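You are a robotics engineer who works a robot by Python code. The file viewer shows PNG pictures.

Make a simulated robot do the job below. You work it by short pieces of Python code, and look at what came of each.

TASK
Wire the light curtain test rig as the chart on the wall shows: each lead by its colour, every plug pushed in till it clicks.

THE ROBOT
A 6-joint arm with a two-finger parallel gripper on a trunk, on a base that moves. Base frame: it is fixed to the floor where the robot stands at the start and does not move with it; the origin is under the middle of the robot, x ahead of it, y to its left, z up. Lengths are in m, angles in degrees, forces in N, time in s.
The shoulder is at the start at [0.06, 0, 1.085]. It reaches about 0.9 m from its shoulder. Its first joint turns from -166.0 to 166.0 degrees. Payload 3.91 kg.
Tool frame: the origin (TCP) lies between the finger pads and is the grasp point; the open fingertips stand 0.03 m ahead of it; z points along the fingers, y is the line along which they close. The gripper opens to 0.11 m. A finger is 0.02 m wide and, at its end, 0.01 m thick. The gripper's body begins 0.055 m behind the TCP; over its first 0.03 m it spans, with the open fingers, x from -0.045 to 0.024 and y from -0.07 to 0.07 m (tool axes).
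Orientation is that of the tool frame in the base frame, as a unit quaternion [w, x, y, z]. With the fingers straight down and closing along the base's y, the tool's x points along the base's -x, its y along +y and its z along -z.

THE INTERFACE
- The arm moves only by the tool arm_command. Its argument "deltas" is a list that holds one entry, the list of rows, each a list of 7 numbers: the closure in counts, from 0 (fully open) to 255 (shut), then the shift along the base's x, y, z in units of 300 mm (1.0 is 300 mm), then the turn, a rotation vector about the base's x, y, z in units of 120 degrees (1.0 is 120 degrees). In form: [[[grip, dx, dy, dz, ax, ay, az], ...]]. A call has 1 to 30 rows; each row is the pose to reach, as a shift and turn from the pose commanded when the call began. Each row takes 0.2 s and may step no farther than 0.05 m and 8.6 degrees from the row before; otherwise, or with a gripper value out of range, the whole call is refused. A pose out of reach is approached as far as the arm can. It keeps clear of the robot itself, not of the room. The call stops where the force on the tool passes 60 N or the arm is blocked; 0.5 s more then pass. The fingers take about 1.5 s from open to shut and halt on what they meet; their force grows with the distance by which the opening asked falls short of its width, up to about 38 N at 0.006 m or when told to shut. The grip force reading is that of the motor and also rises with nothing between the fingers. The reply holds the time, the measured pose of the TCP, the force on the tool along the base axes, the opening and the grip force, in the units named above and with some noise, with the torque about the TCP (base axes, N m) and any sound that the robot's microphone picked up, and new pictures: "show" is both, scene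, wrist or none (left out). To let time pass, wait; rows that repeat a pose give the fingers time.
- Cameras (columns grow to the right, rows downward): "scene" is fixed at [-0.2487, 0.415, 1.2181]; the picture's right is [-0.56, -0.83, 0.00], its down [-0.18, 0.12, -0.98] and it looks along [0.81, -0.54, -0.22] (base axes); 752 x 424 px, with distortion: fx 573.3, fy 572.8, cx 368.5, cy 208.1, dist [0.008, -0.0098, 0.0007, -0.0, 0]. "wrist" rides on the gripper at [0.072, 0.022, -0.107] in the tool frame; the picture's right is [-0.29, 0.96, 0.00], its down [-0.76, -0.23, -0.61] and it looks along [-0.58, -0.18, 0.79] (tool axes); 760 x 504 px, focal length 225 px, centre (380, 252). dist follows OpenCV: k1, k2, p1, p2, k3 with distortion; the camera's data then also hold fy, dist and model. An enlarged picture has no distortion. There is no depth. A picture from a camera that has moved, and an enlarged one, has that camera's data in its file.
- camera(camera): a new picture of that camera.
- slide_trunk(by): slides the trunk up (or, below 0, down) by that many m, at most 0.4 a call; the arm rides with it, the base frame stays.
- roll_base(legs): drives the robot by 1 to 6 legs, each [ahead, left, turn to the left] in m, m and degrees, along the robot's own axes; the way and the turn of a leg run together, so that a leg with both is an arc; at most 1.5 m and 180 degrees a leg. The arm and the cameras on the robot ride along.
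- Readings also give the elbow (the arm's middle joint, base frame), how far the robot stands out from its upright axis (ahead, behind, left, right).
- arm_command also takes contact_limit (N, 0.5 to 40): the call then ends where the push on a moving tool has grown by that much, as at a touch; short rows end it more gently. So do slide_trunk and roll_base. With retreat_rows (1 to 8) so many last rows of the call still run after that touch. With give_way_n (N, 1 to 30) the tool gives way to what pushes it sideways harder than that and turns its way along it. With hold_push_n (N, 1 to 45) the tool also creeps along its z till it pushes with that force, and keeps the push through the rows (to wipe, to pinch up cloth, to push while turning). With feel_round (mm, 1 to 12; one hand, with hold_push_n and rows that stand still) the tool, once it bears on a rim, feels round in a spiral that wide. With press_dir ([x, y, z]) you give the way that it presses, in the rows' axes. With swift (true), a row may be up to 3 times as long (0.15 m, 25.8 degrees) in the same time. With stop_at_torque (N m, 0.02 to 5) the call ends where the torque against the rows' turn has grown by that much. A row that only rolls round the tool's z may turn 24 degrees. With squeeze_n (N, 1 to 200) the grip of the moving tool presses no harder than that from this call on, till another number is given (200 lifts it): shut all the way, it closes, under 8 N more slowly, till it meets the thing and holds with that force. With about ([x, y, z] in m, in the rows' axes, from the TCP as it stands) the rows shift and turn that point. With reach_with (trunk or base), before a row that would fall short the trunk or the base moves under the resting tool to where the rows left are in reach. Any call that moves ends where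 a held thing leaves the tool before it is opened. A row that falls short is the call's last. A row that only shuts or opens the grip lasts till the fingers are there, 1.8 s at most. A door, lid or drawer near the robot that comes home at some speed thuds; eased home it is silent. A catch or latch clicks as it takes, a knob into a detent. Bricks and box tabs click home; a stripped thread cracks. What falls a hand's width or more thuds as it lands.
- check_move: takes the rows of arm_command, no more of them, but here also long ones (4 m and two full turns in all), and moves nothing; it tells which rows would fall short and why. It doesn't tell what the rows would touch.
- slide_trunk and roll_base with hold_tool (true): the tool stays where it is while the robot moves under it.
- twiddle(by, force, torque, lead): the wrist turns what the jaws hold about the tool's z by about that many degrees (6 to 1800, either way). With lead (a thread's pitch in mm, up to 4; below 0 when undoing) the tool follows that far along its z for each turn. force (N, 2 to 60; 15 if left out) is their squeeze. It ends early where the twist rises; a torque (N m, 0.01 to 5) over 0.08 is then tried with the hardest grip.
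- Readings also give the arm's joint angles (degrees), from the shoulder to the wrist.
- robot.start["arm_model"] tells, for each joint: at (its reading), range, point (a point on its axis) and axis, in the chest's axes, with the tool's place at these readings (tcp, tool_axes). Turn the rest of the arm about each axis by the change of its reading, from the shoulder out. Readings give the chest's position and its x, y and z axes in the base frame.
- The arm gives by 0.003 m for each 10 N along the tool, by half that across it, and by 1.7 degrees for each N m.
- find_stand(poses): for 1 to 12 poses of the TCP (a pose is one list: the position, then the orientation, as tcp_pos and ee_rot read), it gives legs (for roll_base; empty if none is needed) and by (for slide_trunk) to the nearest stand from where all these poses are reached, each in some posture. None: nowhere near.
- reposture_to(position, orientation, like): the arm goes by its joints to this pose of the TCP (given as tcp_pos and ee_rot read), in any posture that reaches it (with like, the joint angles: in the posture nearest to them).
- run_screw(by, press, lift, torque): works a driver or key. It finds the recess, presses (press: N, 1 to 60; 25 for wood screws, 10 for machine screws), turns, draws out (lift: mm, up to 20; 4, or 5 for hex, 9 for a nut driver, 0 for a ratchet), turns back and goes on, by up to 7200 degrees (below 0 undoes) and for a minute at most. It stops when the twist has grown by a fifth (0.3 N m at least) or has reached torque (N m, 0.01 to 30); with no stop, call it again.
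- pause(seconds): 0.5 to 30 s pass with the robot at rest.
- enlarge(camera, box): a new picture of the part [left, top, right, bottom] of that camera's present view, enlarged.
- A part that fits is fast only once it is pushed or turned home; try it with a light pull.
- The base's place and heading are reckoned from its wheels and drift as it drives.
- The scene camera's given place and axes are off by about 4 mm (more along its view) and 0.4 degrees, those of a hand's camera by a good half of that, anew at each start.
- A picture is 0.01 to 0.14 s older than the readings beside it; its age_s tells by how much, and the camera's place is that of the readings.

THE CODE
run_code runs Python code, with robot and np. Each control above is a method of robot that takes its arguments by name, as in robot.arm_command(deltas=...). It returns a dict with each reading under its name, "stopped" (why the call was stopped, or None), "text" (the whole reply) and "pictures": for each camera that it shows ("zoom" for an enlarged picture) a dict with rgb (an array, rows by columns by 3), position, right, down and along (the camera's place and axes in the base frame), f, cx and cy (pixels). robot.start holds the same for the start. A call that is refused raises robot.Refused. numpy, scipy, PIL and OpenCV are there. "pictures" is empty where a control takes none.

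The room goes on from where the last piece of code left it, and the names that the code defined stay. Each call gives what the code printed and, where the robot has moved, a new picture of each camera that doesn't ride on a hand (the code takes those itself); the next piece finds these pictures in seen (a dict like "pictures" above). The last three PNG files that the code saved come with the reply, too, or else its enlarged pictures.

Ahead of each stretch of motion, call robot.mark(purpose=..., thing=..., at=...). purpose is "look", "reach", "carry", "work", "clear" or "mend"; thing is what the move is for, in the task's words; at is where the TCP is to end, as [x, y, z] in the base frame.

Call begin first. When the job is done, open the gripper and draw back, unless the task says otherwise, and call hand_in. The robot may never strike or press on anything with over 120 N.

Request:
begin()

```text
The code runs in /workdir/runs/start0.
time_s: 0.0
tcp_pos: [0.2857, -0.3383, 1.1334]
ee_rot: [0.0, 0.0, 1.0, 0.0]
wrist_force: [0.3, -0.4, -0.3]
torque: [0.03, 0.0, 0.0]
finger_gap: 0.1101
finger_force: 0.0
joint angles: [56.3, 18.0, 0.0, 84.3, 0.0, 77.6, -56.3]
elbow: [0.1077, -0.071, 1.4407]
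trunk travel left (down, up): [-0.525, 0.065]
robot x, y, heading: [0.0049, 0.0014, -0.2]
stands out: [0.339, 0.296, 0.296, 0.408]
chest position: [-0.0005, -0.0003, 1.0851]
chest axes: [[1.0, 0.0, -0.0002], [0.0, 1.0, 0.0002], [0.0002, -0.0002, 1.0]]
at 0 s; pictures: scene
```

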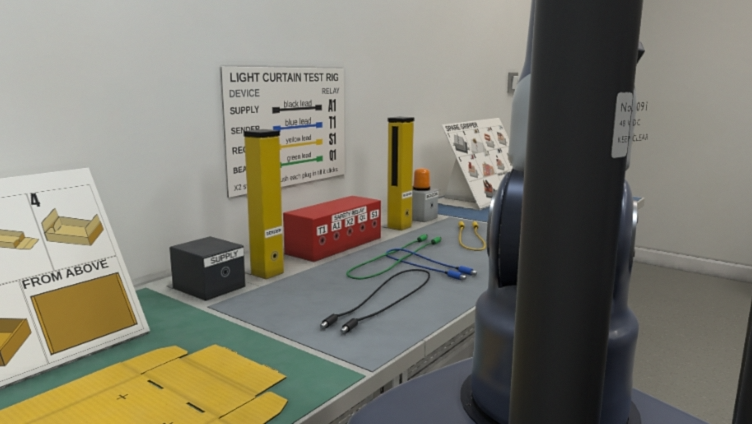

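```python
import json
from PIL import Image
print({k:(v if k!='pictures' else list(v.keys())) for k,v in robot.start.items()})
def save(p,name):
    Image.fromarray(np.asarray(p['rgb']).astype(np.uint8)).save(name)
r=robot.enlarge(camera='scene',box=[210,55,360,205]); save(r['pictures']['zoom'],'a.png')
r=robot.enlarge(camera='scene',box=[260,160,460,290]); save(r['pictures']['zoom'],'b.png')
r=robot.camera(camera='wrist'); save(r['pictures']['wrist'],'c.png')
print({k:v for k,v in r['pictures']['wrist'].items() if k!='rgb'})
```

```text
{'stopped': None, 'text': 'time_s: 0.0\ntcp_pos: [0.2857, -0.3383, 1.1334]\nee_rot: [0.0, 0.0, 1.0, 0.0]\nwrist_force: [0.3, -0.4, -0.3]\ntorque: [0.03, 0.0, 0.0]\nfinger_gap: 0.1101\nfinger_force: 0.0\njoint angles: [56.3, 18.0, 0.0, 84.3, 0.0, 77.6, -56.3]\nelbow: [0.1077, -0.071, 1.4407]\ntrunk travel left (down, up): [-0.525, 0.065]\nrobot x, y, heading: [0.0049, 0.0014, -0.2]\nstands out: [0.339, 0.296, 0.296, 0.408]\nchest position: [-0.0005, -0.0003, 1.0851]\nchest axes: [[1.0, 0.0, -0.0002], [0.0, 1.0, 0.0002], [0.0002, -0.0002, 1.0]]', 'time_s': 0.0, 'tcp_pos': [0.2857, -0.3383, 1.1334], 'ee_rot': [0.0, 0.0, 1.0, 0.0], 'wrist_force': [0.3, -0.4, -0.3], 'torque': [0.03, 0.0, 0.0], 'finger_gap': 0.1101, 'finger_force': 0.0, 'joint angles': [56.3, 18.0, 0.0, 84.3, 0.0, 77.6, -56.3], 'elbow': [0.1077, -0.071, 1.4407], 'trunk travel left (down, up)': [-0.525, 0.065], 'robot x, y, heading': [0.0049, 0.0014, -0.2], 'stands out': [0.339, 0.296, 0.296, 0.408], 'chest position': [-0.0005, -0.0003, 1.0851], 'chest axes': [[1.0, 0.0, -0.0002], [0.0, 1.0, 0.0002], [0.0002, -0.0002, 1.0]], 'pictures': ['scene', 'wrist'], 'arm_model': {'at': [56.34, 18.02, 0.0, 84.35, -0.01, 77.63, -56.34], 'range': [[-164.0, 164.0], [-84.0, 118.0], [0.0, 0.0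], [2.0, 152.0], [-164.0, 164.0], [-115.0, 115.0], [-172.0, 172.0]], 'point': [[0.0599, 0.0002, -0.1655], [0.0598, 0.0002, 0.0002], [0.0785, -0.0279, 0.104], [0.1064, -0.0697, 0.3556], [0.161, -0.1518, 0.3033], [0.2847, -0.3375, 0.2544], [0.2847, -0.3376, 0.1844]], 'axis': [[0.0002, -0.0002, -1.0], [0.8324, 0.5542, 0.0], [0.0, 0.0, 0.0], [0.8324, 0.5542, 0.0], [0.5414, -0.8131, -0.2139], [0.8323, 0.5543, -0.0001], [0.0001, -0.0002, -1.0]], 'slides': [False, False, False, False, False, False, False], 'tcp': [0.2847, -0.3376, 0.0494], 'tool_axes': [[-1.0, 0.0001, -0.0001], [0.0001, 1.0, -0.0002], [0.0001, -0.0002, -1.0]]}}
{'position': array([ 0.2137, -0.3165,  1.2405]), 'right': array([ 0.2909,  0.9567, -0.0013]), 'down': array([ 0.7601, -0.2302,  0.6077]), 'along': array([ 0.5811, -0.1778, -0.7941]), 'f': 224.9, 'cx': 380.0, 'cy': 252.0, 'age_s': 0.085}
at 0 s; pictures: a.png, b.png, c.png
```

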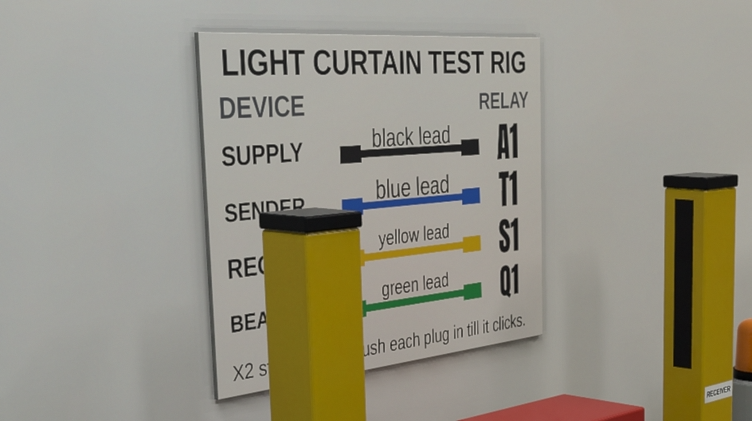

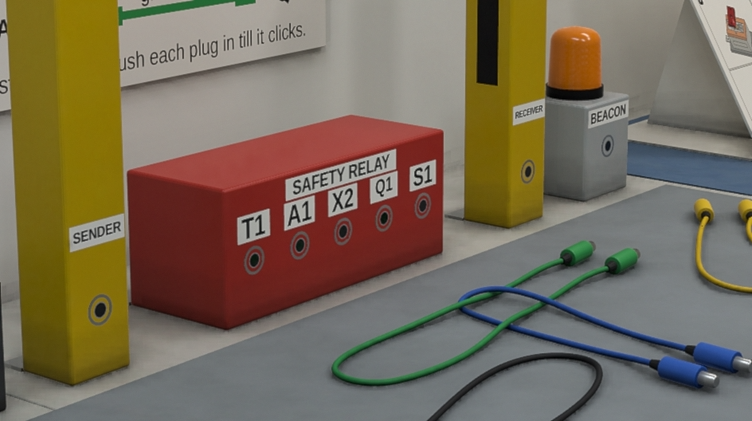

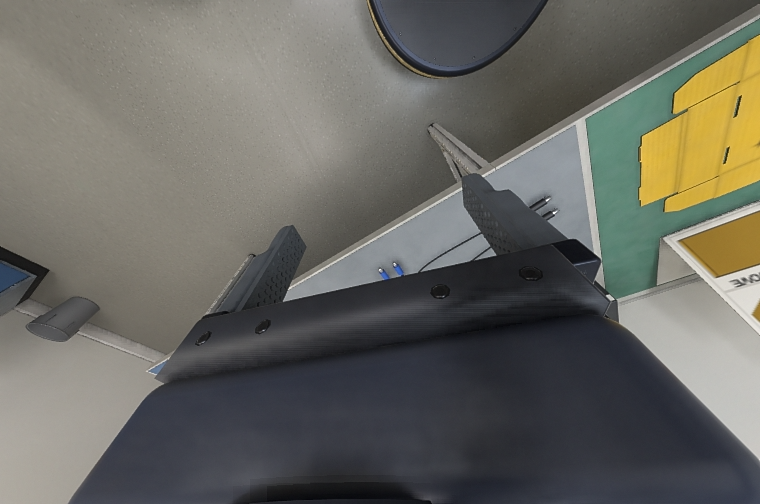

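```python
S0=robot.start['pictures']['scene']; W0=r['pictures']['wrist']
print({k:v for k,v in S0.items() if k!='rgb'})
Z={}
def zoom(cam,box,name):
    r=robot.enlarge(camera=cam,box=box); p=r['pictures']['zoom']; save(p,name+'.png'); Z[name]=p
    print(name,{k:v for k,v in p.items() if k!='rgb'}, p['rgb'].shape)
    return p
zoom('scene',[300,280,420,348],'blk')
zoom('scene',[400,215,520,283],'oth')
zoom('wrist',[360,160,600,320],'w0')
```

```text
{'position': array([-0.2487,  0.415 ,  1.2181]), 'right': array([-0.5553, -0.8317,  0.    ]), 'down': array([-0.1837,  0.1227, -0.9753]), 'along': array([ 0.8111, -0.5416, -0.2209]), 'f': 573.3, 'cx': 368.5, 'cy': 208.1, 'fy': 572.8, 'dist': array([ 0.008 , -0.0098,  0.0007, -0.    ,  0.    ]), 'model': 'radial', 'age_s': 0.103}
blk {'position': array([-0.2487,  0.415 ,  1.2181]), 'right': array([-0.5553, -0.8317,  0.    ]), 'down': array([-0.1837,  0.1227, -0.9753]), 'along': array([ 0.8111, -0.5416, -0.2209]), 'f': 3547.1, 'cx': 428.6, 'cy': -445.1, 'age_s': 0.103} (421, 752, 3)
oth {'position': array([-0.2487,  0.415 ,  1.2181]), 'right': array([-0.5553, -0.8317,  0.    ]), 'down': array([-0.1837,  0.1227, -0.9753]), 'along': array([ 0.8111, -0.5416, -0.2209]), 'f': 3542.8, 'cx': -189.2, 'cy': -42.8, 'age_s': 0.103} (421, 752, 3)
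w0 {'position': array([ 0.2137, -0.3165,  1.2405]), 'right': array([ 0.2909,  0.9567, -0.0013]), 'down': array([ 0.7601, -0.2302,  0.6077]), 'along': array([ 0.5811, -0.1778, -0.7941]), 'f': 708.5, 'cx': 65.0, 'cy': 289.8, 'age_s': 0.085} (504, 760, 3)
at 0 s; pictures: blk.png, oth.png, w0.png
```

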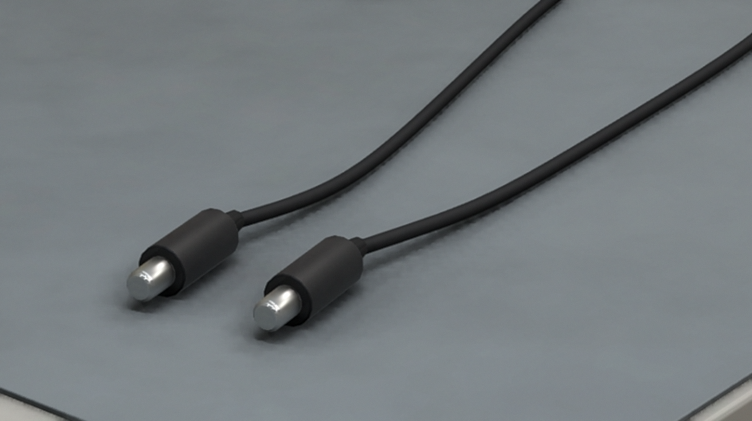

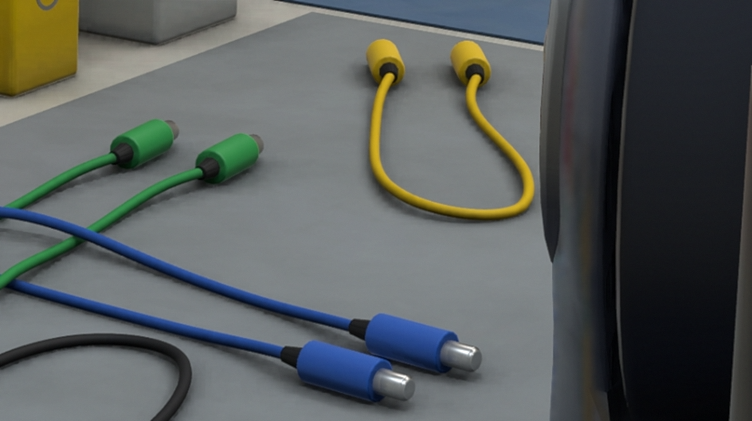

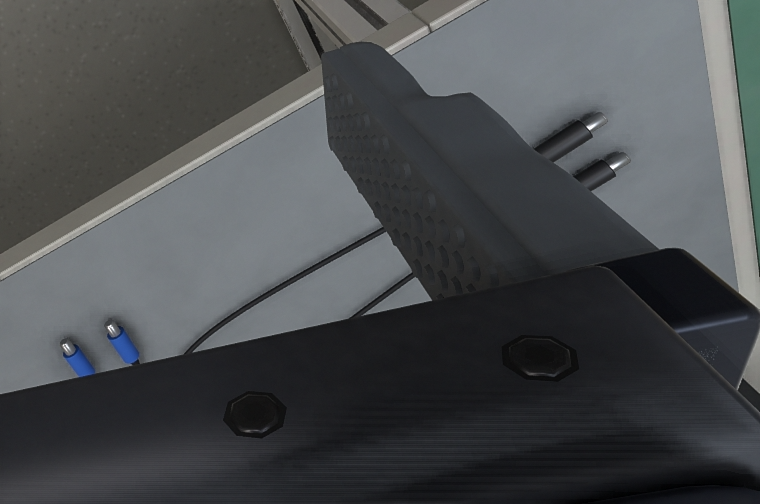

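```python
def ray(p,u,v):
    d=p['along']+p['right']*(u-p['cx'])/p['f']+p['down']*(v-p['cy'])/p['f']
    return np.array(p['position']),d/np.linalg.norm(d)
def tri(*obs):
    A=np.zeros((3,3));b=np.zeros(3);R=[]
    for p,u,v in obs:
        o,d=ray(p,u,v);M=np.eye(3)-np.outer(d,d);A+=M;b+=M@o;R.append((o,M))
    x=np.linalg.solve(A,b)
    return x,[float(np.linalg.norm(M@(x-o))) for o,M in R]
def onz(p,u,v,z):
    o,d=ray(p,u,v);return o+d*(z-o[2])/d[2]
def proj(p,X):
    d=np.array(X)-p['position'];z=d@p['along']
    return np.array([p['cx']+p['f']*(d@p['right'])/z,p['cy']+p['f']*(d@p['down'])/z])
np.set_printoptions(precision=4,suppress=True)
print(tri((Z['blk'],139,287),(Z['w0'],628,158)))
print(tri((Z['blk'],266,317),(Z['w0'],605,118)))
print(tri((Z['oth'],410,388),(Z['w0'],111,324)))
print(tri((Z['oth'],476,358),(Z['w0'],66,343)))
zoom('scene',[160,220,300,310],'s1')
zoom('scene',[290,190,410,258],'s2')
zoom('scene',[370,160,490,228],'s3')
```

```text
(array([ 0.5355, -0.0171,  0.8101]), [0.0034914553564832185, 0.003491455356483032])
(array([ 0.5   , -0.0361,  0.8101]), [0.0036775662408719454, 0.00367756624087201])
(array([ 0.5787, -0.3859,  0.8092]), [0.00531907273553088, 0.005319072735530861])
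(array([ 0.5881, -0.4261,  0.8093]), [0.005707040068174373, 0.0057070400681744245])
s1 {'position': array([-0.2487,  0.415 ,  1.2181]), 'right': array([-0.5553, -0.8317,  0.    ]), 'down': array([-0.1837,  0.1227, -0.9753]), 'along': array([ 0.8111, -0.5416, -0.2209]), 'f': 2676.5, 'cx': 1021.9, 'cy': -55.4, 'age_s': 0.103} (421, 752, 3)
s2 {'position': array([-0.2487,  0.415 ,  1.2181]), 'right': array([-0.5553, -0.8317,  0.    ]), 'down': array([-0.1837,  0.1227, -0.9753]), 'along': array([ 0.8111, -0.5416, -0.2209]), 'f': 3547.1, 'cx': 490.4, 'cy': 111.8, 'age_s': 0.103} (421, 752, 3)
s3 {'position': array([-0.2487,  0.415 ,  1.2181]), 'right': array([-0.5553, -0.8317,  0.    ]), 'down': array([-0.1837,  0.1227, -0.9753]), 'along': array([ 0.8111, -0.5416, -0.2209]), 'f': 3542.8, 'cx': -4.1, 'cy': 297.6, 'age_s': 0.103} (421, 752, 3)
at 0 s; pictures: s1.png, s2.png, s3.png
```

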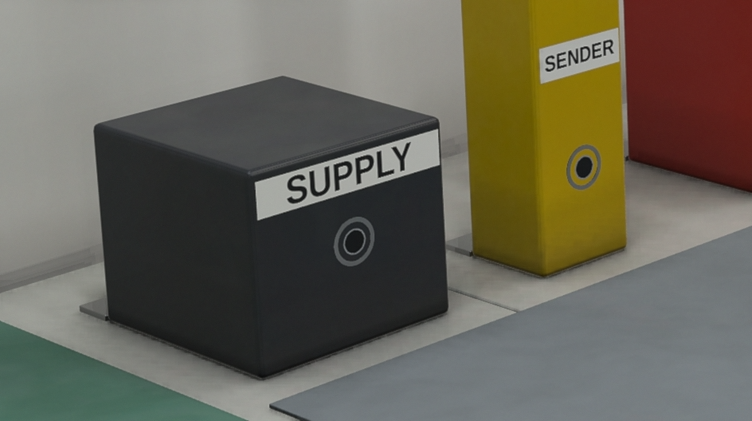

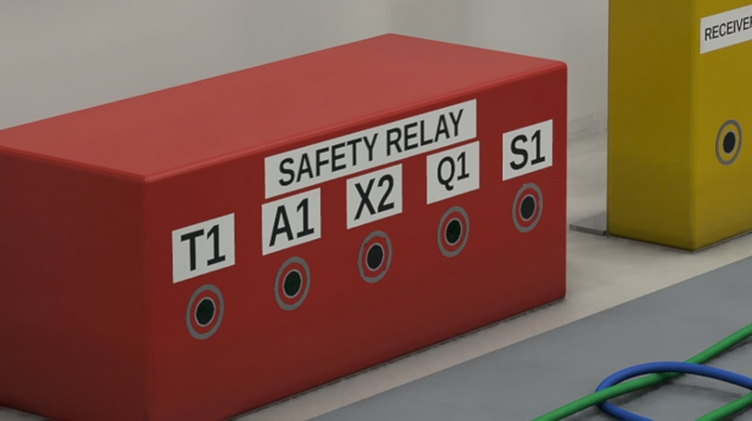

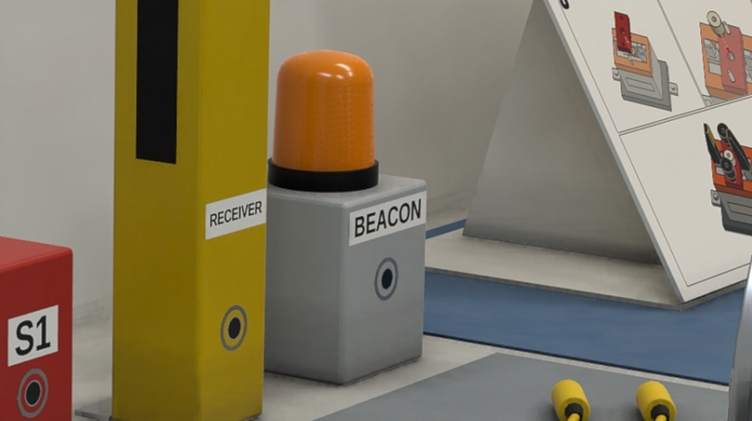

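```python
zt=0.80
def P(n,u,v,z=zt): return onz(Z[n],u,v,z)
print('supply',P('s1',107,320),P('s1',263,379),P('s1',448,314))
print('sender',P('s1',473,256),P('s1',545,277),P('s1',626,247))
print('relay',P('s2',565,298), P('s1',629,160))
print('recv',P('s2',608,235),P('s2',694,251),P('s3',262,415))
print('beacon',P('s3',341,385),P('s3',422,357))
print('mat',P('s1',270,406),P('s3',497,353))
zc=0.81
print('black',P('blk',139,287,zc),P('blk',225,224,zc),P('blk',266,317,zc),P('blk',350,252,zc))
print('blue',P('oth',410,388,zc),P('oth',300,358,zc),P('oth',476,358,zc),P('oth',368,330,zc))
print('green',P('oth',175,128,zc),P('oth',124,152,zc),P('oth',259,143,zc),P('oth',208,167,zc))
print('yel',P('oth',381,50,zc),P('oth',388,68,zc),P('oth',465,52,zc),P('oth',474,70,zc))
```

```text
supply [0.8911 0.1344 0.8   ] [0.7864 0.0998 0.8   ] [0.8154 0.0077 0.8   ]
sender [ 0.8812 -0.0311  0.8   ] [ 0.8359 -0.0473  0.8   ] [ 0.8531 -0.0961  0.8   ]
relay [ 0.9649 -0.4342  0.8   ] [ 0.9772 -0.1571  0.8   ]
recv [ 1.0417 -0.5121  0.8   ] [ 0.9967 -0.528   0.8   ] [ 1.0116 -0.5757  0.8   ]
beacon [ 1.0356 -0.6425  0.8   ] [ 1.0575 -0.7121  0.8   ]
mat [0.7566 0.1068 0.8   ] [ 1.0432 -0.7488  0.8   ]
black [ 0.5425 -0.0184  0.81  ] [ 0.5661 -0.0595  0.81  ] [ 0.507  -0.0373  0.81  ] [ 0.5301 -0.0786  0.81  ]
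blue [ 0.5866 -0.3872  0.81  ] [ 0.6305 -0.3767  0.81  ] [ 0.5966 -0.4276  0.81  ] [ 0.6399 -0.4169  0.81  ]
green [ 0.8863 -0.5312  0.81  ] [ 0.8691 -0.4894  0.81  ] [ 0.8482 -0.5456  0.81  ] [ 0.8321 -0.5041  0.81  ]
yel [ 0.9385 -0.6982  0.81  ] [ 0.9118 -0.6779  0.81  ] [ 0.9139 -0.7282  0.81  ] [ 0.8872 -0.7081  0.81  ]
at 0 s; pictures: none, as the robot has not moved
```

```python
import cv2
ang=np.radians(18.5)
nA=np.array([np.cos(ang),np.sin(ang),0]); nB=np.array([-np.sin(ang),np.cos(ang),0]); ez=np.array([0,0,1.])
def ab(p): return np.array([p@nA,p@nB,p[2]])
def xyz(a,b,z): return a*nA+b*nB+z*ez
def ona(p,u,v,a):
    o,d=ray(p,u,v);return o+d*(a-o@nA)/(d@nA)
for nm,n,u,v in [('sup','s1',354,241),('snd','s1',584,167),('T1','s2',205,311),('A1','s2',292,283),('X2','s2',374,257),('Q1','s2',453,232),('S1','s2',527,207),('rec','s2',729,142),('bea','s3',387,279)]:
    print(nm,ab(ona(Z[n],u,v,0.777)))
print('relay top',ab(ona(Z['s2'],566,63,0.777)),ab(ona(Z['s2'],147,179,0.777)))
print('edge',ab(onz(W0,300,277,0.8)),ab(onz(W0,760,5,0.8)), ab(onz(S0,400,362,0.8)))
zoom('scene',[360,235,450,285],'cross')
big=zoom('scene',[300,200,520,370],'big')
# top view
aa=np.linspace(0.85,0.3,550); bb=np.linspace(-0.05,-1.1,1050)
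A_,B_=np.meshgrid(aa,bb,indexing='ij')
X=A_[...,None]*nA+B_[...,None]*nB+0.805*ez
d=X-big['position'];zz=d@big['along']
U=big['cx']+big['f']*(d@big['right'])/zz;V=big['cy']+big['f']*(d@big['down'])/zz
top=cv2.remap(np.asarray(big['rgb']),U.astype(np.float32),V.astype(np.float32),cv2.INTER_LINEAR)
Image.fromarray(top).save('top.png')
```

```text
sup [ 0.777  -0.2043  0.8464]
snd [ 0.777  -0.3358  0.8462]
T1 [ 0.777  -0.4877  0.8463]
A1 [ 0.777  -0.5381  0.8463]
X2 [ 0.777  -0.5884  0.846 ]
Q1 [ 0.777  -0.6396  0.8458]
S1 [ 0.777  -0.6902  0.8463]
rec [ 0.777  -0.8431  0.8462]
bea [ 0.777  -0.9758  0.8458]
relay top [ 0.777  -0.7175  0.9042] [ 0.777  -0.4574  0.9039]
edge [ 0.321 -0.789  0.8  ] [0.3316 0.0921 0.8   ] [ 0.3441 -0.1839  0.8   ]
cross {'position': array([-0.2487,  0.415 ,  1.2181]), 'right': array([-0.5553, -0.8317,  0.    ]), 'down': array([-0.1837,  0.1227, -0.9753]), 'along': array([ 0.8111, -0.5416, -0.2209]), 'f': 4794.1, 'cx': 70.7, 'cy': -223.9, 'age_s': 0.103} (421, 752, 3)
big {'position': array([-0.2487,  0.415 ,  1.2181]), 'right': array([-0.5553, -0.8317,  0.    ]), 'down': array([-0.1837,  0.1227, -0.9753]), 'along': array([ 0.8111, -0.5416, -0.2209]), 'f': 1418.5, 'cx': 273.3, 'cy': 20.1, 'age_s': 0.103} (421, 752, 3)
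at 0 s; pictures: cross.png, big.png, top.png
```

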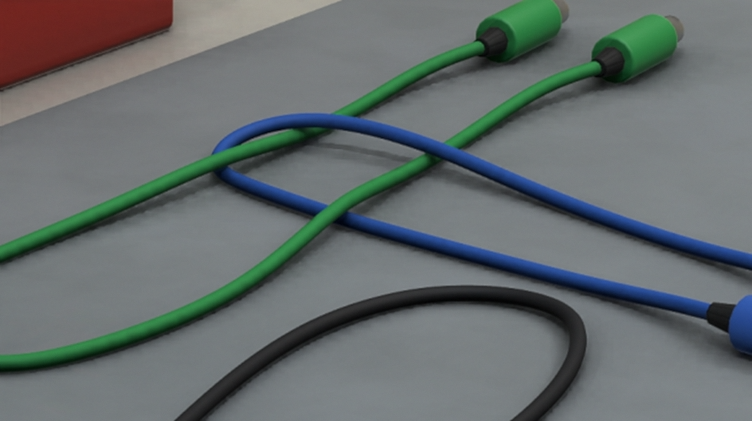

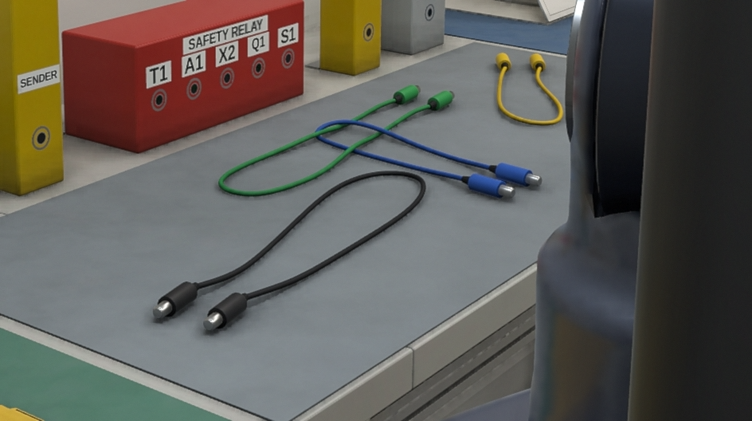

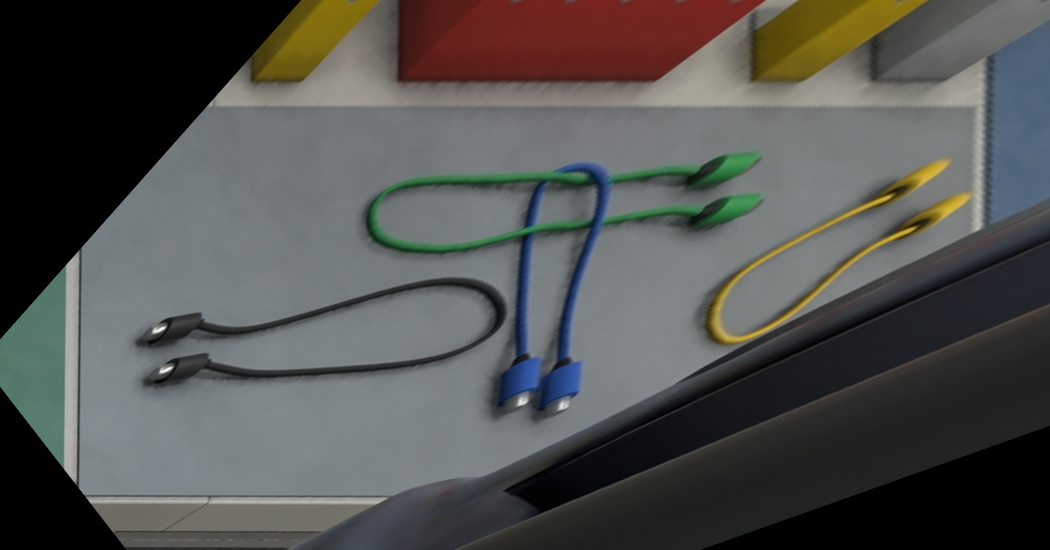

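```python
from scipy.spatial.transform import Rotation as Rot, Slerp
from scipy.optimize import least_squares
print('leg foot',ab(onz(W0,432,127,0.0)),'bin',ab(onz(W0,85,305,0.0)), 'base rim',onz(W0,440,78,0.0),onz(W0,440,78,0.3))
AM=robot.start['arm_model']
JI=[0,1,3,4,5,6]
def fk(q,full=False):
    R=np.eye(3);t=np.zeros(3);pts=[]
    for i,qi in zip(JI,q):
        ax=np.array(AM['axis'][i]);ax=ax/np.linalg.norm(ax);p=np.array(AM['point'][i])
        pts.append(R@p+t)
        Ri=Rot.from_rotvec(ax*np.radians(qi-AM['at'][i])).as_matrix()
        t=R@(p-Ri@p)+t;R=R@Ri
    T=R@np.array(AM['tcp'])+t; RR=R@np.array(AM['tool_axes']).T
    return (T,RR,pts) if full else (T,RR)
def ik(p,R,chest,q0):
    def f(q):
        T,RR=fk(q);return np.r_[(T+chest-p)*100,Rot.from_matrix(RR@R.T).as_rotvec()*30]
    s=least_squares(f,q0);return s.x,np.linalg.norm(s.fun)
TH=30
def toolR(h,th=None,roll=0):
    th=np.radians(TH if th is None else th);h=np.radians(h)
    d=np.array([np.cos(h),np.sin(h),0])
    z=np.sin(th)*d-np.cos(th)*ez; x=-np.cos(th)*d-np.sin(th)*ez
    R=np.c_[x,np.cross(z,x),z]
    return Rot.from_rotvec(d*np.radians(roll)).as_matrix()@R
for bc in (-0.35,):
  chest=xyz(0.005,bc,1.085)
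  for nm,a,b,z,h in [('blueU',0.475,-0.603,0.833,175),('blueL',0.475,-0.563,0.833,175),('snd',0.746,-0.336,0.87,0),('T1',0.746,-0.488,0.87,0),('A1',0.746,-0.538,0.87,0),('sup',0.746,-0.204,0.87,0),('blkF',0.525,-0.225,0.833,101),('blkN',0.485,-0.23,0.833,101)]:
    hh=h if h<150 else h-360
    q,e=ik(xyz(a,b,z),toolR(h+18.5),chest,[0,40,70,0,60,-hh])
    print(nm,q.round(0),round(e,3))
```

```text
leg foot [ 0.3965 -0.2684  0.    ] bin [-0.1132 -3.2921  0.    ] base rim [ 0.283  -0.0658  0.    ] [ 0.2662 -0.1265  0.3   ]
blueU [  7.  69.  60. -10.  79. 164.] 0.0
blueL [  3.  67.  65.  -8.  77. 167.] 0.0
snd [-22.  66.  58.  -4.  26.   6.] 0.0
T1 [ -7.  68.  54.  12.  29. -21.] 0.0
A1 [ -2.  69.  51.  15.  32. -27.] 0.0
sup [-34.  69.  51. -15.  32.  27.] 0.0
blkF [ -24.   60.   82.   41.   50. -126.] 0.0
blkN [ -23.   57.   91.   44.   46. -131.] 0.0
at 0 s; pictures: none, as the robot has not moved
```

```python
robot.mark(purpose='reach',thing='blue lead',at=[0.385,-0.643,1.133])
r=robot.roll_base(legs=[[0.0995,-0.304,0]])
print(r['text'])
w=robot.camera(camera='wrist')['pictures']['wrist']; save(w,'w.png'); W1=w
print({k:v for k,v in w.items() if k!='rgb'})
```

```text
time_s: 2.4
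tcp_pos: [0.3838, -0.646, 1.1344]
ee_rot: [0.0, 0.003, 1.0, -0.001]
wrist_force: [0.0, 0.0, 0.1]
torque: [0.04, 0.02, 0.0]
finger_gap: 0.1101
finger_force: 0.0
joint angles: [56.3, 18.0, 0.0, 84.4, 0.0, 77.6, -56.3]
elbow: [0.2059, -0.3764, 1.4393]
trunk travel left (down, up): [-0.525, 0.065]
robot x, y, heading: [0.0992, -0.3057, -0.5]
stands out: [0.339, 0.296, 0.296, 0.408]
chest position: [0.0999, -0.3081, 1.0841]
chest axes: [[1.0, -0.0047, -0.0002], [0.0047, 1.0, 0.0003], [0.0002, -0.0003, 1.0]]
{'position': array([ 0.3124, -0.6255,  1.2391]), 'right': array([ 0.2946,  0.9556, -0.0002]), 'down': array([ 0.7587, -0.2338,  0.6079]), 'along': array([ 0.5809, -0.1793, -0.794 ]), 'f': 224.9, 'cx': 380.0, 'cy': 252.0, 'age_s': 0.079}
at 2 s; pictures: scene, w.png
```

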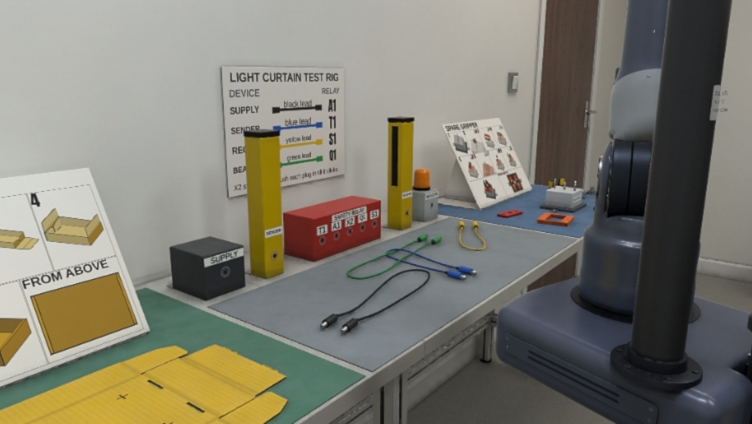

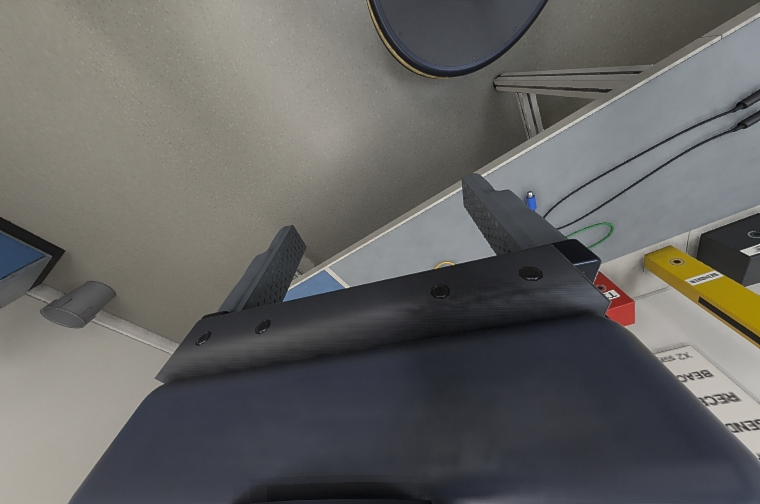

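```python
print(robot.start['pictures']['scene']['position'], seen['scene']['position'])
p=zoom('wrist',[630,330,760,480],'w1chart')
Image.fromarray(np.asarray(p['rgb'])).rotate(150,expand=True).save('w1chart.png')
zoom('wrist',[570,200,760,326],'w1s')
zoom('wrist',[490,170,610,250],'w1b')
```

```text
[-0.2487  0.415   1.2181] [-0.2487  0.415   1.2181]
w1chart {'position': array([ 0.3124, -0.6255,  1.2391]), 'right': array([ 0.2946,  0.9556, -0.0002]), 'down': array([ 0.7587, -0.2338,  0.6079]), 'along': array([ 0.5809, -0.1793, -0.794 ]), 'f': 755.7, 'cx': -516.8, 'cy': -262.1, 'age_s': 0.079} (504, 760, 3)
w1s {'position': array([ 0.3124, -0.6255,  1.2391]), 'right': array([ 0.2946,  0.9556, -0.0002]), 'down': array([ 0.7587, -0.2338,  0.6079]), 'along': array([ 0.5809, -0.1793, -0.794 ]), 'f': 899.7, 'cx': -760.0, 'cy': 208.0, 'age_s': 0.079} (504, 760, 3)
w1b {'position': array([ 0.3124, -0.6255,  1.2391]), 'right': array([ 0.2946,  0.9556, -0.0002]), 'down': array([ 0.7587, -0.2338,  0.6079]), 'along': array([ 0.5809, -0.1793, -0.794 ]), 'f': 1417.0, 'cx': -691.0, 'cy': 516.6, 'age_s': 0.079} (504, 760, 3)
at 2 s; pictures: w1chart.png, w1s.png, w1b.png
```

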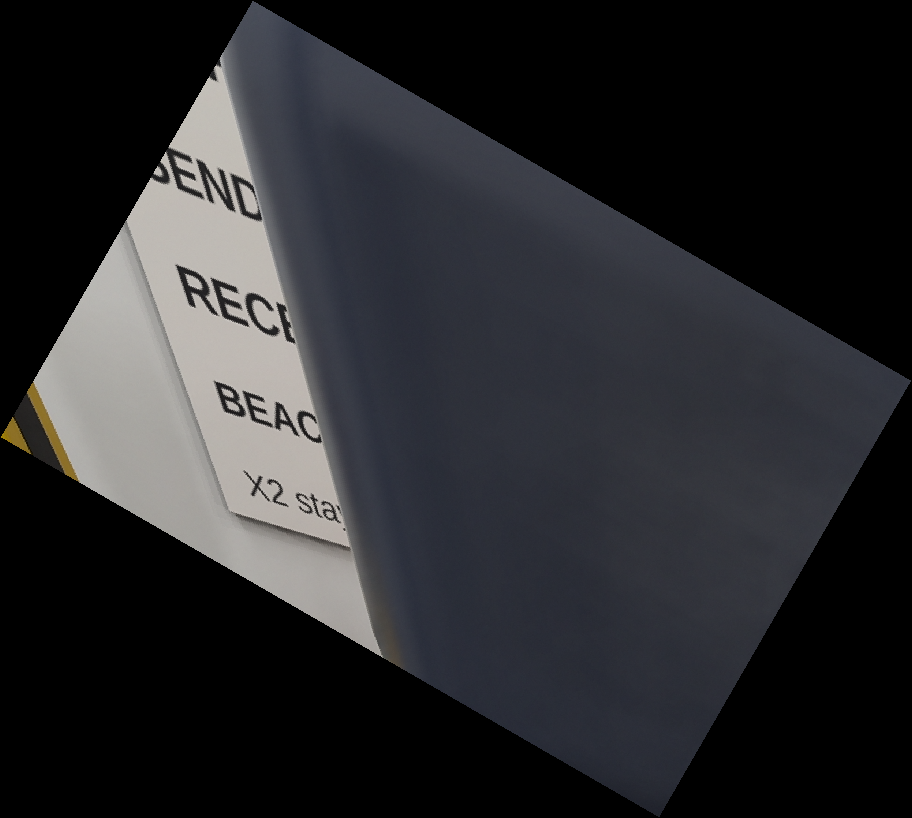

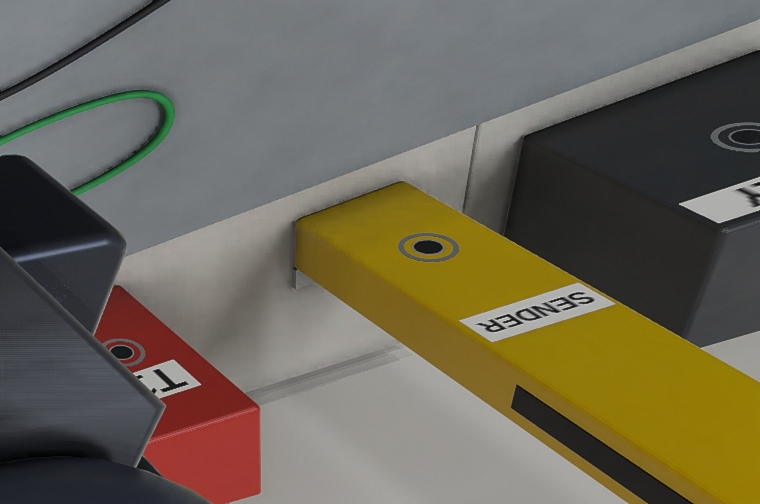

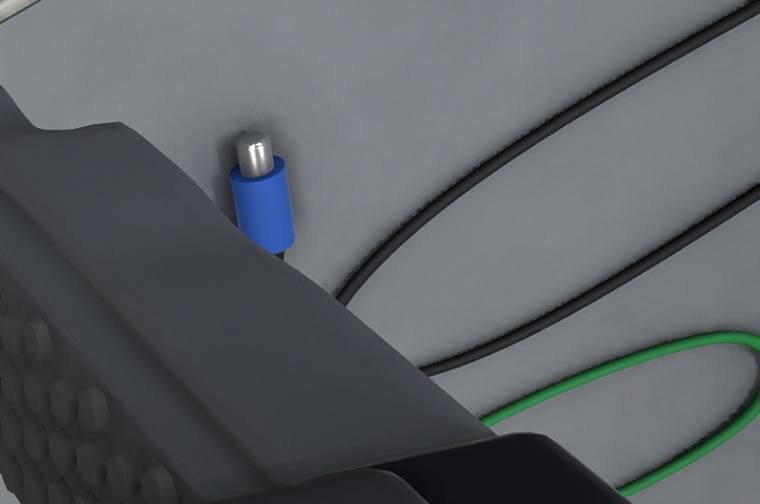

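```python
for nm,obs in [('blueL w-w',[(Z['w0'],111,324),(Z['w1b'],254,138)]),('blueL s-w',[(Z['oth'],410,388),(Z['w1b'],254,138)]),
 ('snd',[(Z['s1'],584,167),(Z['w1s'],428,247)]),('sup',[(Z['s1'],354,241),(Z['w1s'],747,136)]),('T1',[(Z['s2'],205,311),(Z['w1s'],121,352)]),
 ('sndcorner',[(Z['s1'],545,277),(Z['w1s'],403,181)]),('sndcorner2',[(Z['s1'],626,247),(Z['w1s'],297,219)])]:
    x,e=tri(*obs);print(nm,ab(x),np.round(e,4))
for z in (0.80,0.81):
  print([ab(onz(Z['w1b'],u,v,z)) for u,v in [(254,138),(258,171),(267,240)]])
zoom('scene',[435,255,485,285],'bl')
zoom('wrist',[180,170,330,330],'f1')
```

```text
blueL w-w [ 0.4213 -0.551   0.8054] [0.0012 0.0012]
blueL s-w [ 0.4259 -0.5497  0.8078] [0.0065 0.0065]
snd [ 0.7683 -0.3301  0.8453] [0.0043 0.0043]
sup [ 0.7684 -0.1996  0.8454] [0.0043 0.0043]
T1 [ 0.7684 -0.4815  0.8446] [0.005 0.005]
sndcorner [ 0.7691 -0.3047  0.7996] [0.004 0.004]
sndcorner2 [ 0.7696 -0.3561  0.7991] [0.0047 0.0047]
[array([ 0.4238, -0.5494,  0.8   ]), array([ 0.4364, -0.5512,  0.8   ]), array([ 0.4643, -0.555 ,  0.8   ])]
[array([ 0.4163, -0.5527,  0.81  ]), array([ 0.4287, -0.5545,  0.81  ]), array([ 0.4559, -0.5581,  0.81  ])]
bl {'position': array([-0.2487,  0.415 ,  1.2181]), 'right': array([-0.5553, -0.8317,  0.    ]), 'down': array([-0.1837,  0.1227, -0.9753]), 'along': array([ 0.8111, -0.5416, -0.2209]), 'f': 8036.9, 'cx': -906.6, 'cy': -658.1, 'age_s': 0.097} (421, 752, 3)
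f1 {'position': array([ 0.3124, -0.6255,  1.2391]), 'right': array([ 0.2946,  0.9556, -0.0002]), 'down': array([ 0.7587, -0.2338,  0.6079]), 'along': array([ 0.5809, -0.1793, -0.794 ]), 'f': 708.5, 'cx': 773.8, 'cy': 258.3, 'age_s': 0.079} (504, 760, 3)
at 2 s; pictures: bl.png, f1.png
```

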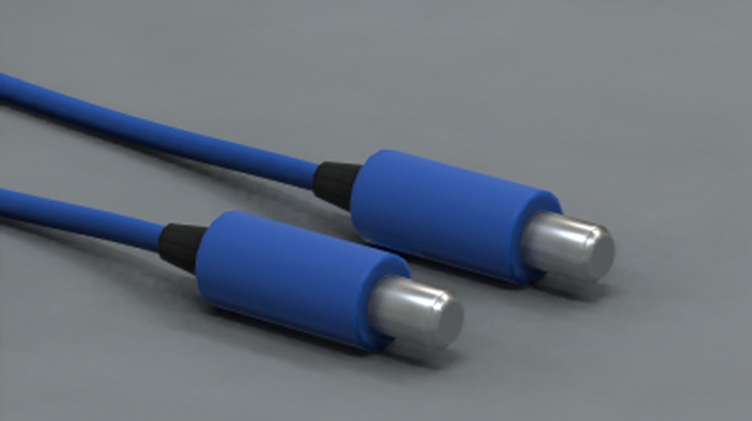

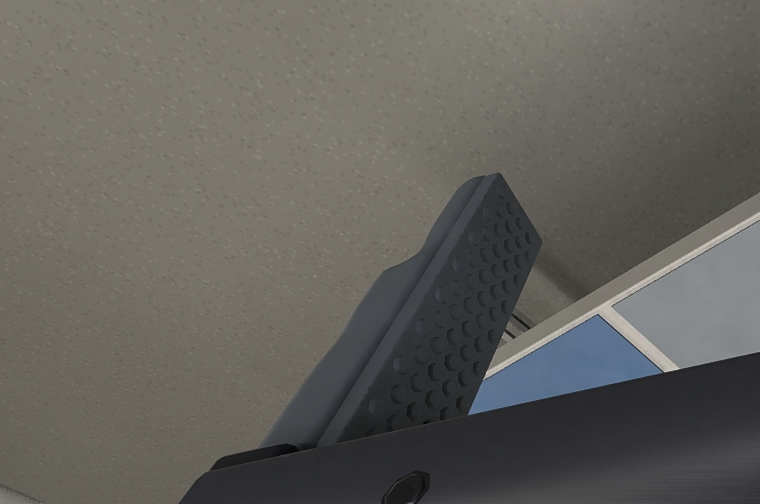

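```python
def qR(q): return Rot.from_quat([q[1],q[2],q[3],q[0]]).as_matrix()
Tp=np.array(r['tcp_pos']);Tr=qR(r['ee_rot'])
print(r['ee_rot'],r['tcp_pos'])
print('cam in tool',Tr.T@(W1['position']-Tp),Tr.T@W1['right'],Tr.T@W1['down'],Tr.T@W1['along'])
T0=np.array(robot.start['tcp_pos']);R0=qR(robot.start['ee_rot'])
print('cam in tool',R0.T@(W0['position']-T0),R0.T@W0['right'],R0.T@W0['down'],R0.T@W0['along'])
zoom('wrist',[255,210,335,290],'fl')
zoom('wrist',[435,160,515,240],'fr')
```

```text
[0.0, 0.003, 1.0, -0.001] [0.3838, -0.646, 1.1344]
cam in tool [ 0.0715  0.0199 -0.1047] [-0.2889  0.9573 -0.0017] [-0.7601 -0.2305 -0.6074] [-0.582  -0.1742  0.7944]
cam in tool [ 0.072   0.0218 -0.1071] [-0.2909  0.9567  0.0013] [-0.7601 -0.2302 -0.6077] [-0.5811 -0.1778  0.7941]
fl {'position': array([ 0.3124, -0.6255,  1.2391]), 'right': array([ 0.2946,  0.9556, -0.0002]), 'down': array([ 0.7587, -0.2338,  0.6079]), 'along': array([ 0.5809, -0.1793, -0.794 ]), 'f': 1417.0, 'cx': 915.5, 'cy': 264.6, 'age_s': 0.079} (504, 760, 3)
fr {'position': array([ 0.3124, -0.6255,  1.2391]), 'right': array([ 0.2946,  0.9556, -0.0002]), 'down': array([ 0.7587, -0.2338,  0.6079]), 'along': array([ 0.5809, -0.1793, -0.794 ]), 'f': 1417.0, 'cx': -218.5, 'cy': 579.6, 'age_s': 0.079} (504, 760, 3)
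at 2 s; pictures: fl.png, fr.png
```

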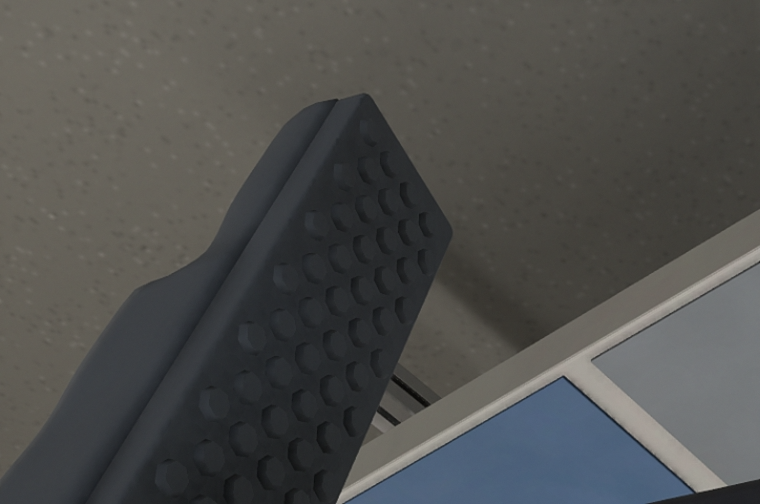

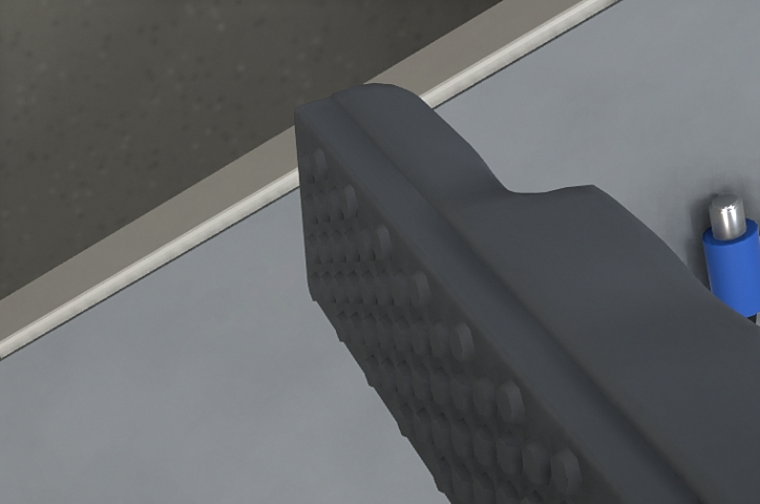

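```python
L=[]
for i in range(12):
    q=robot.camera(camera='wrist')
    p=q['pictures']['wrist']
    if i==0: print(q.keys(), q['text'])
    L.append(np.r_[p['position'],p['along'],q.get('tcp_pos',[0,0,0]),q.get('ee_rot',[0,0,0,0])])
L=np.array(L);print(L.mean(0));print(L.std(0)*1000)
```

```text
dict_keys(['stopped', 'text', 'taken', 'pictures']) taken
[ 0.3124 -0.6255  1.2391  0.5809 -0.1793 -0.794   0.      0.      0.
  0.      0.      0.      0.    ]
[0. 0. 0. 0. 0. 0. 0. 0. 0. 0. 0. 0. 0.]
at 2 s; pictures: none, as the robot has not moved
```

```python
Cp=np.array([0.072,0.022,-0.107])
Rt0=np.array(AM['tool_axes']).T
def camR(p):
    M=np.c_[p['right'],p['down'],p['along']];u,s,vt=np.linalg.svd(M);return u@vt
CR=R0.T@camR(W0)
def toolpose(p):
    R=camR(p)@CR.T; return np.array(p['position'])-R@Cp,R
def intool(p):
    q=dict(p);q['position']=Cp.copy();q['right'],q['down'],q['along']=CR.T;return q
def ony(p,u,v,y):
    o,d=ray(p,u,v);return o+d*(y-o[1])/d[1]
fl,fr=intool(Z['fl']),intool(Z['fr'])
print(ony(fl,367,92,-0.055),ony(fl,454,234,-0.055),ony(fr,293,108,0.055),ony(fr,309,292,0.055))
print(onz(fl,367,92,0.03),onz(fl,454,234,0.03),onz(fr,293,108,0.03),onz(fr,309,292,0.03))
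print(toolpose(W1))
```

```text
[ 0.0163 -0.055   0.0215] [-0.0027 -0.055   0.0212] [0.0135 0.055  0.0277] [-0.0065  0.055   0.0276]
[ 0.0126 -0.0601  0.03  ] [-0.0078 -0.0603  0.03  ] [0.0125 0.0556 0.03  ] [-0.0079  0.0556  0.03  ]
(array([ 0.3844, -0.6477,  1.1321]), array([[-1.    ,  0.0039,  0.0006],
       [ 0.0039,  1.    ,  0.001 ],
       [-0.0006,  0.001 , -1.    ]]))
at 2 s; pictures: none, as the robot has not moved
```

```python
from scipy.interpolate import CubicSpline, PchipInterpolator
LOG=[]
def look(name=None):
    p=robot.camera(camera='wrist')['pictures']['wrist']
    if name: Z[name]=p; save(p,name+'.png')
    return p
def now():
    return toolpose(look())
def cnt(w): return float(np.clip(255*(1-w/0.11),0,255))
def prof(N,ramp=0.25):
    t=(np.arange(N)+0.5)/N
    v=np.minimum(1,np.minimum(t,1-t)/ramp); v=0.15+0.85*np.sin(v*np.pi/2)
    s=np.cumsum(v);return s/s[-1]
def mkrows(poses,grips,p0,R0_):
    return [[float(g),*map(float,(p-p0)/0.3),*map(float,Rot.from_matrix(R@R0_.T).as_rotvec()/np.radians(120))] for (p,R),g in zip(poses,grips)]
def steps(poses,p0,R0_):
    P_=[(p0,R0_)]+list(poses)
    return (max(np.linalg.norm(P_[i+1][0]-P_[i][0]) for i in range(len(poses))),
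            max(np.degrees(Rot.from_matrix(P_[i+1][1]@P_[i][1].T).magnitude()) for i in range(len(poses))))
def plan(fun,p0,R0_,vmax=0.04,nmin=3,ramp=0.25):
    for N in range(nmin,31):
        S=prof(N,ramp);poses=[fun(s) for s in S];dp,da=steps(poses,p0,R0_)
        if dp<=vmax and da<=8.45: return S,poses
    raise Exception(('too long',dp,da))
def sm(s,a,b):
    t=np.clip((s-a)/(b-a),0,1);return t*t*(3-2*t)
def fixstart(fun,p0,R0_):
    pa,Ra=fun(0.);dv=Rot.from_matrix(R0_@Ra.T).as_rotvec();dp=p0-pa
    def g(s):
        p,R=fun(s);return p+dp*(1-s),Rot.from_rotvec(dv*(1-s)).as_matrix()@R
    return g
def run(rows,**kw):
    r=robot.arm_command(deltas=[rows],**kw)
    p,R=now();LOG.append((r['tcp_pos'],r['ee_rot'],p,R))
    print('t',r['time_s'],'stop',r['stopped'],'tcp(ab)',ab(p),'F(ab)',ab(np.array(r['wrist_force'])).round(1),'gap',r['finger_gap'],r['finger_force'],'q',r['joint angles'],{k:v for k,v in r.items() if 'sound' in k or 'hear' in k or 'mean' in k})
    return r
p0,Rn=now()
tgt=xyz(0.460,-0.598,0.885)
def f(s):
    return p0+(tgt-p0)*s+ez*0.03*np.sin(np.pi*s), toolR(0+(-187+18.5)*s,30*s)
S,poses=plan(fixstart(f,p0,Rn),p0,Rn)
rows=mkrows(poses,[cnt(0.11+(0.030-0.11)*sm(s,0.1,0.8)) for s in S],p0,Rn)
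print(len(rows)); print(robot.check_move(deltas=[rows])['text'])
chest=np.array([0.0999,-0.3081,1.085]);q=[56.3,18,84.4,0,77.6,-56.3]
for p,R in poses:
    q,e=ik(p,R,chest,q);print(q.round(0),round(e,2),end='; ')
```

```text
24
every row is in reach
[ 56.  18.  85.   0.  77. -54.] 0.0; [ 55.  18.  86.   1.  76. -49.] 0.0; [ 54.  18.  87.   2.  74. -43.] 0.0; [ 52.  17.  89.   2.  71. -34.] 0.0; [ 50.  17.  91.   2.  68. -25.] 0.0; [ 48.  16.  93.   2.  65. -14.] 0.0; [45. 16. 95.  0. 61. -2.] 0.0; [42. 16. 97. -2. 58. 10.] 0.0; [38. 17. 98. -5. 55. 24.] 0.0; [34. 18. 99. -8. 53. 38.] 0.0; [ 31.  20.  99. -12.  52.  52.] 0.0; [ 27.  22.  99. -16.  52.  66.] 0.0; [ 24.  25.  98. -19.  53.  80.] 0.0; [ 20.  28.  96. -22.  55.  93.] 0.0; [ 18.  32.  93. -23.  58. 105.] 0.0; [ 15.  36.  90. -24.  61. 115.] 0.0; [ 13.  40.  87. -23.  64. 124.] 0.0; [ 12.  44.  82. -22.  68. 133.] 0.0; [ 11.  49.  78. -20.  72. 141.] 0.0; [ 10.  53.  73. -17.  76. 148.] 0.0; [ 10.  57.  68. -15.  79. 153.] 0.0; [  9.  60.  65. -13.  82. 158.] 0.0; [  9.  62.  62. -11.  84. 161.] 0.0; [  9.  63.  60. -10.  85. 163.] 0.0;
at 2 s; pictures: scene
```

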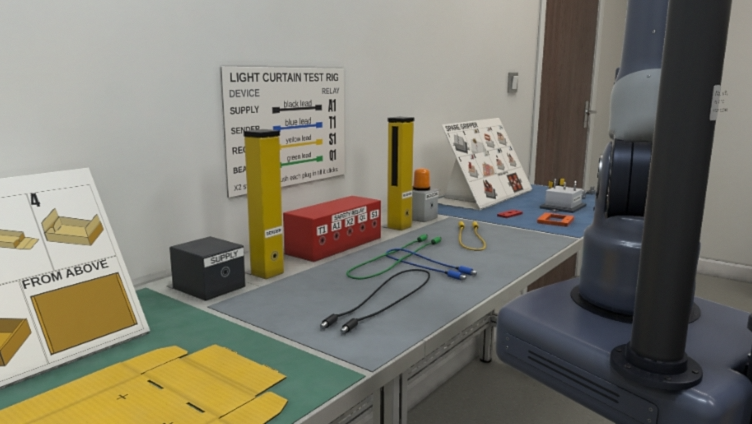

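```python
robot.mark(purpose='reach',thing='blue lead plug',at=list(map(float,xyz(0.460,-0.598,0.833))))
r=run(rows);print(r['text'])
look('g1')
zoom('wrist',[290,130,470,300],'g1z')
zoom('scene',[400,160,560,300],'g1s')
```

```text
t 8.1 stop None tcp(ab) [ 0.4595 -0.5964  0.8866] F(ab) [ 0.5 -0.1  0.3] gap 0.0302 0.1 q [9.0, 62.7, 0.0, 61.4, -10.4, 84.2, 162.9] {}
time_s: 8.1
tcp_pos: [0.6236, -0.4212, 0.8874]
ee_rot: [0.027, 0.961, 0.096, -0.257]
wrist_force: [0.5, 0.1, 0.3]
torque: [-0.04, 0.04, -0.01]
finger_gap: 0.0302
finger_force: 0.1
joint angles: [9.0, 62.7, 0.0, 61.4, -10.4, 84.2, 162.9]
elbow: [0.4657, -0.3553, 1.2785]
joints allow a turn about the tool's z of: [10.0, -330.0]
trunk travel left (down, up): [-0.525, 0.065]
robot x, y, heading: [0.0992, -0.3056, -0.5]
stands out: [0.68, 0.296, 0.296, 0.296]
chest position: [0.1009, -0.3075, 1.085]
chest axes: [[1.0, -0.0047, -0.0011], [0.0047, 1.0, -0.0002], [0.0011, 0.0002, 1.0]]
g1z {'position': array([ 0.7429, -0.4182,  0.9432]), 'right': array([-0.0572, -0.9876,  0.1458]), 'down': array([-0.3929,  0.1565,  0.9062]), 'along': array([-0.9179, -0.0054, -0.3969]), 'f': 666.8, 'cx': 380.0, 'cy': 361.7, 'age_s': 0.108} (504, 760, 3)
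g1s {'position': array([-0.2487,  0.415 ,  1.2181]), 'right': array([-0.5553, -0.8317,  0.    ]), 'down': array([-0.1837,  0.1227, -0.9753]), 'along': array([ 0.8111, -0.5416, -0.2209]), 'f': 1721.6, 'cx': 41.3, 'cy': 144.6, 'age_s': 0.093} (421, 752, 3)
at 8 s; pictures: scene, g1.png, g1z.png, g1s.png
```

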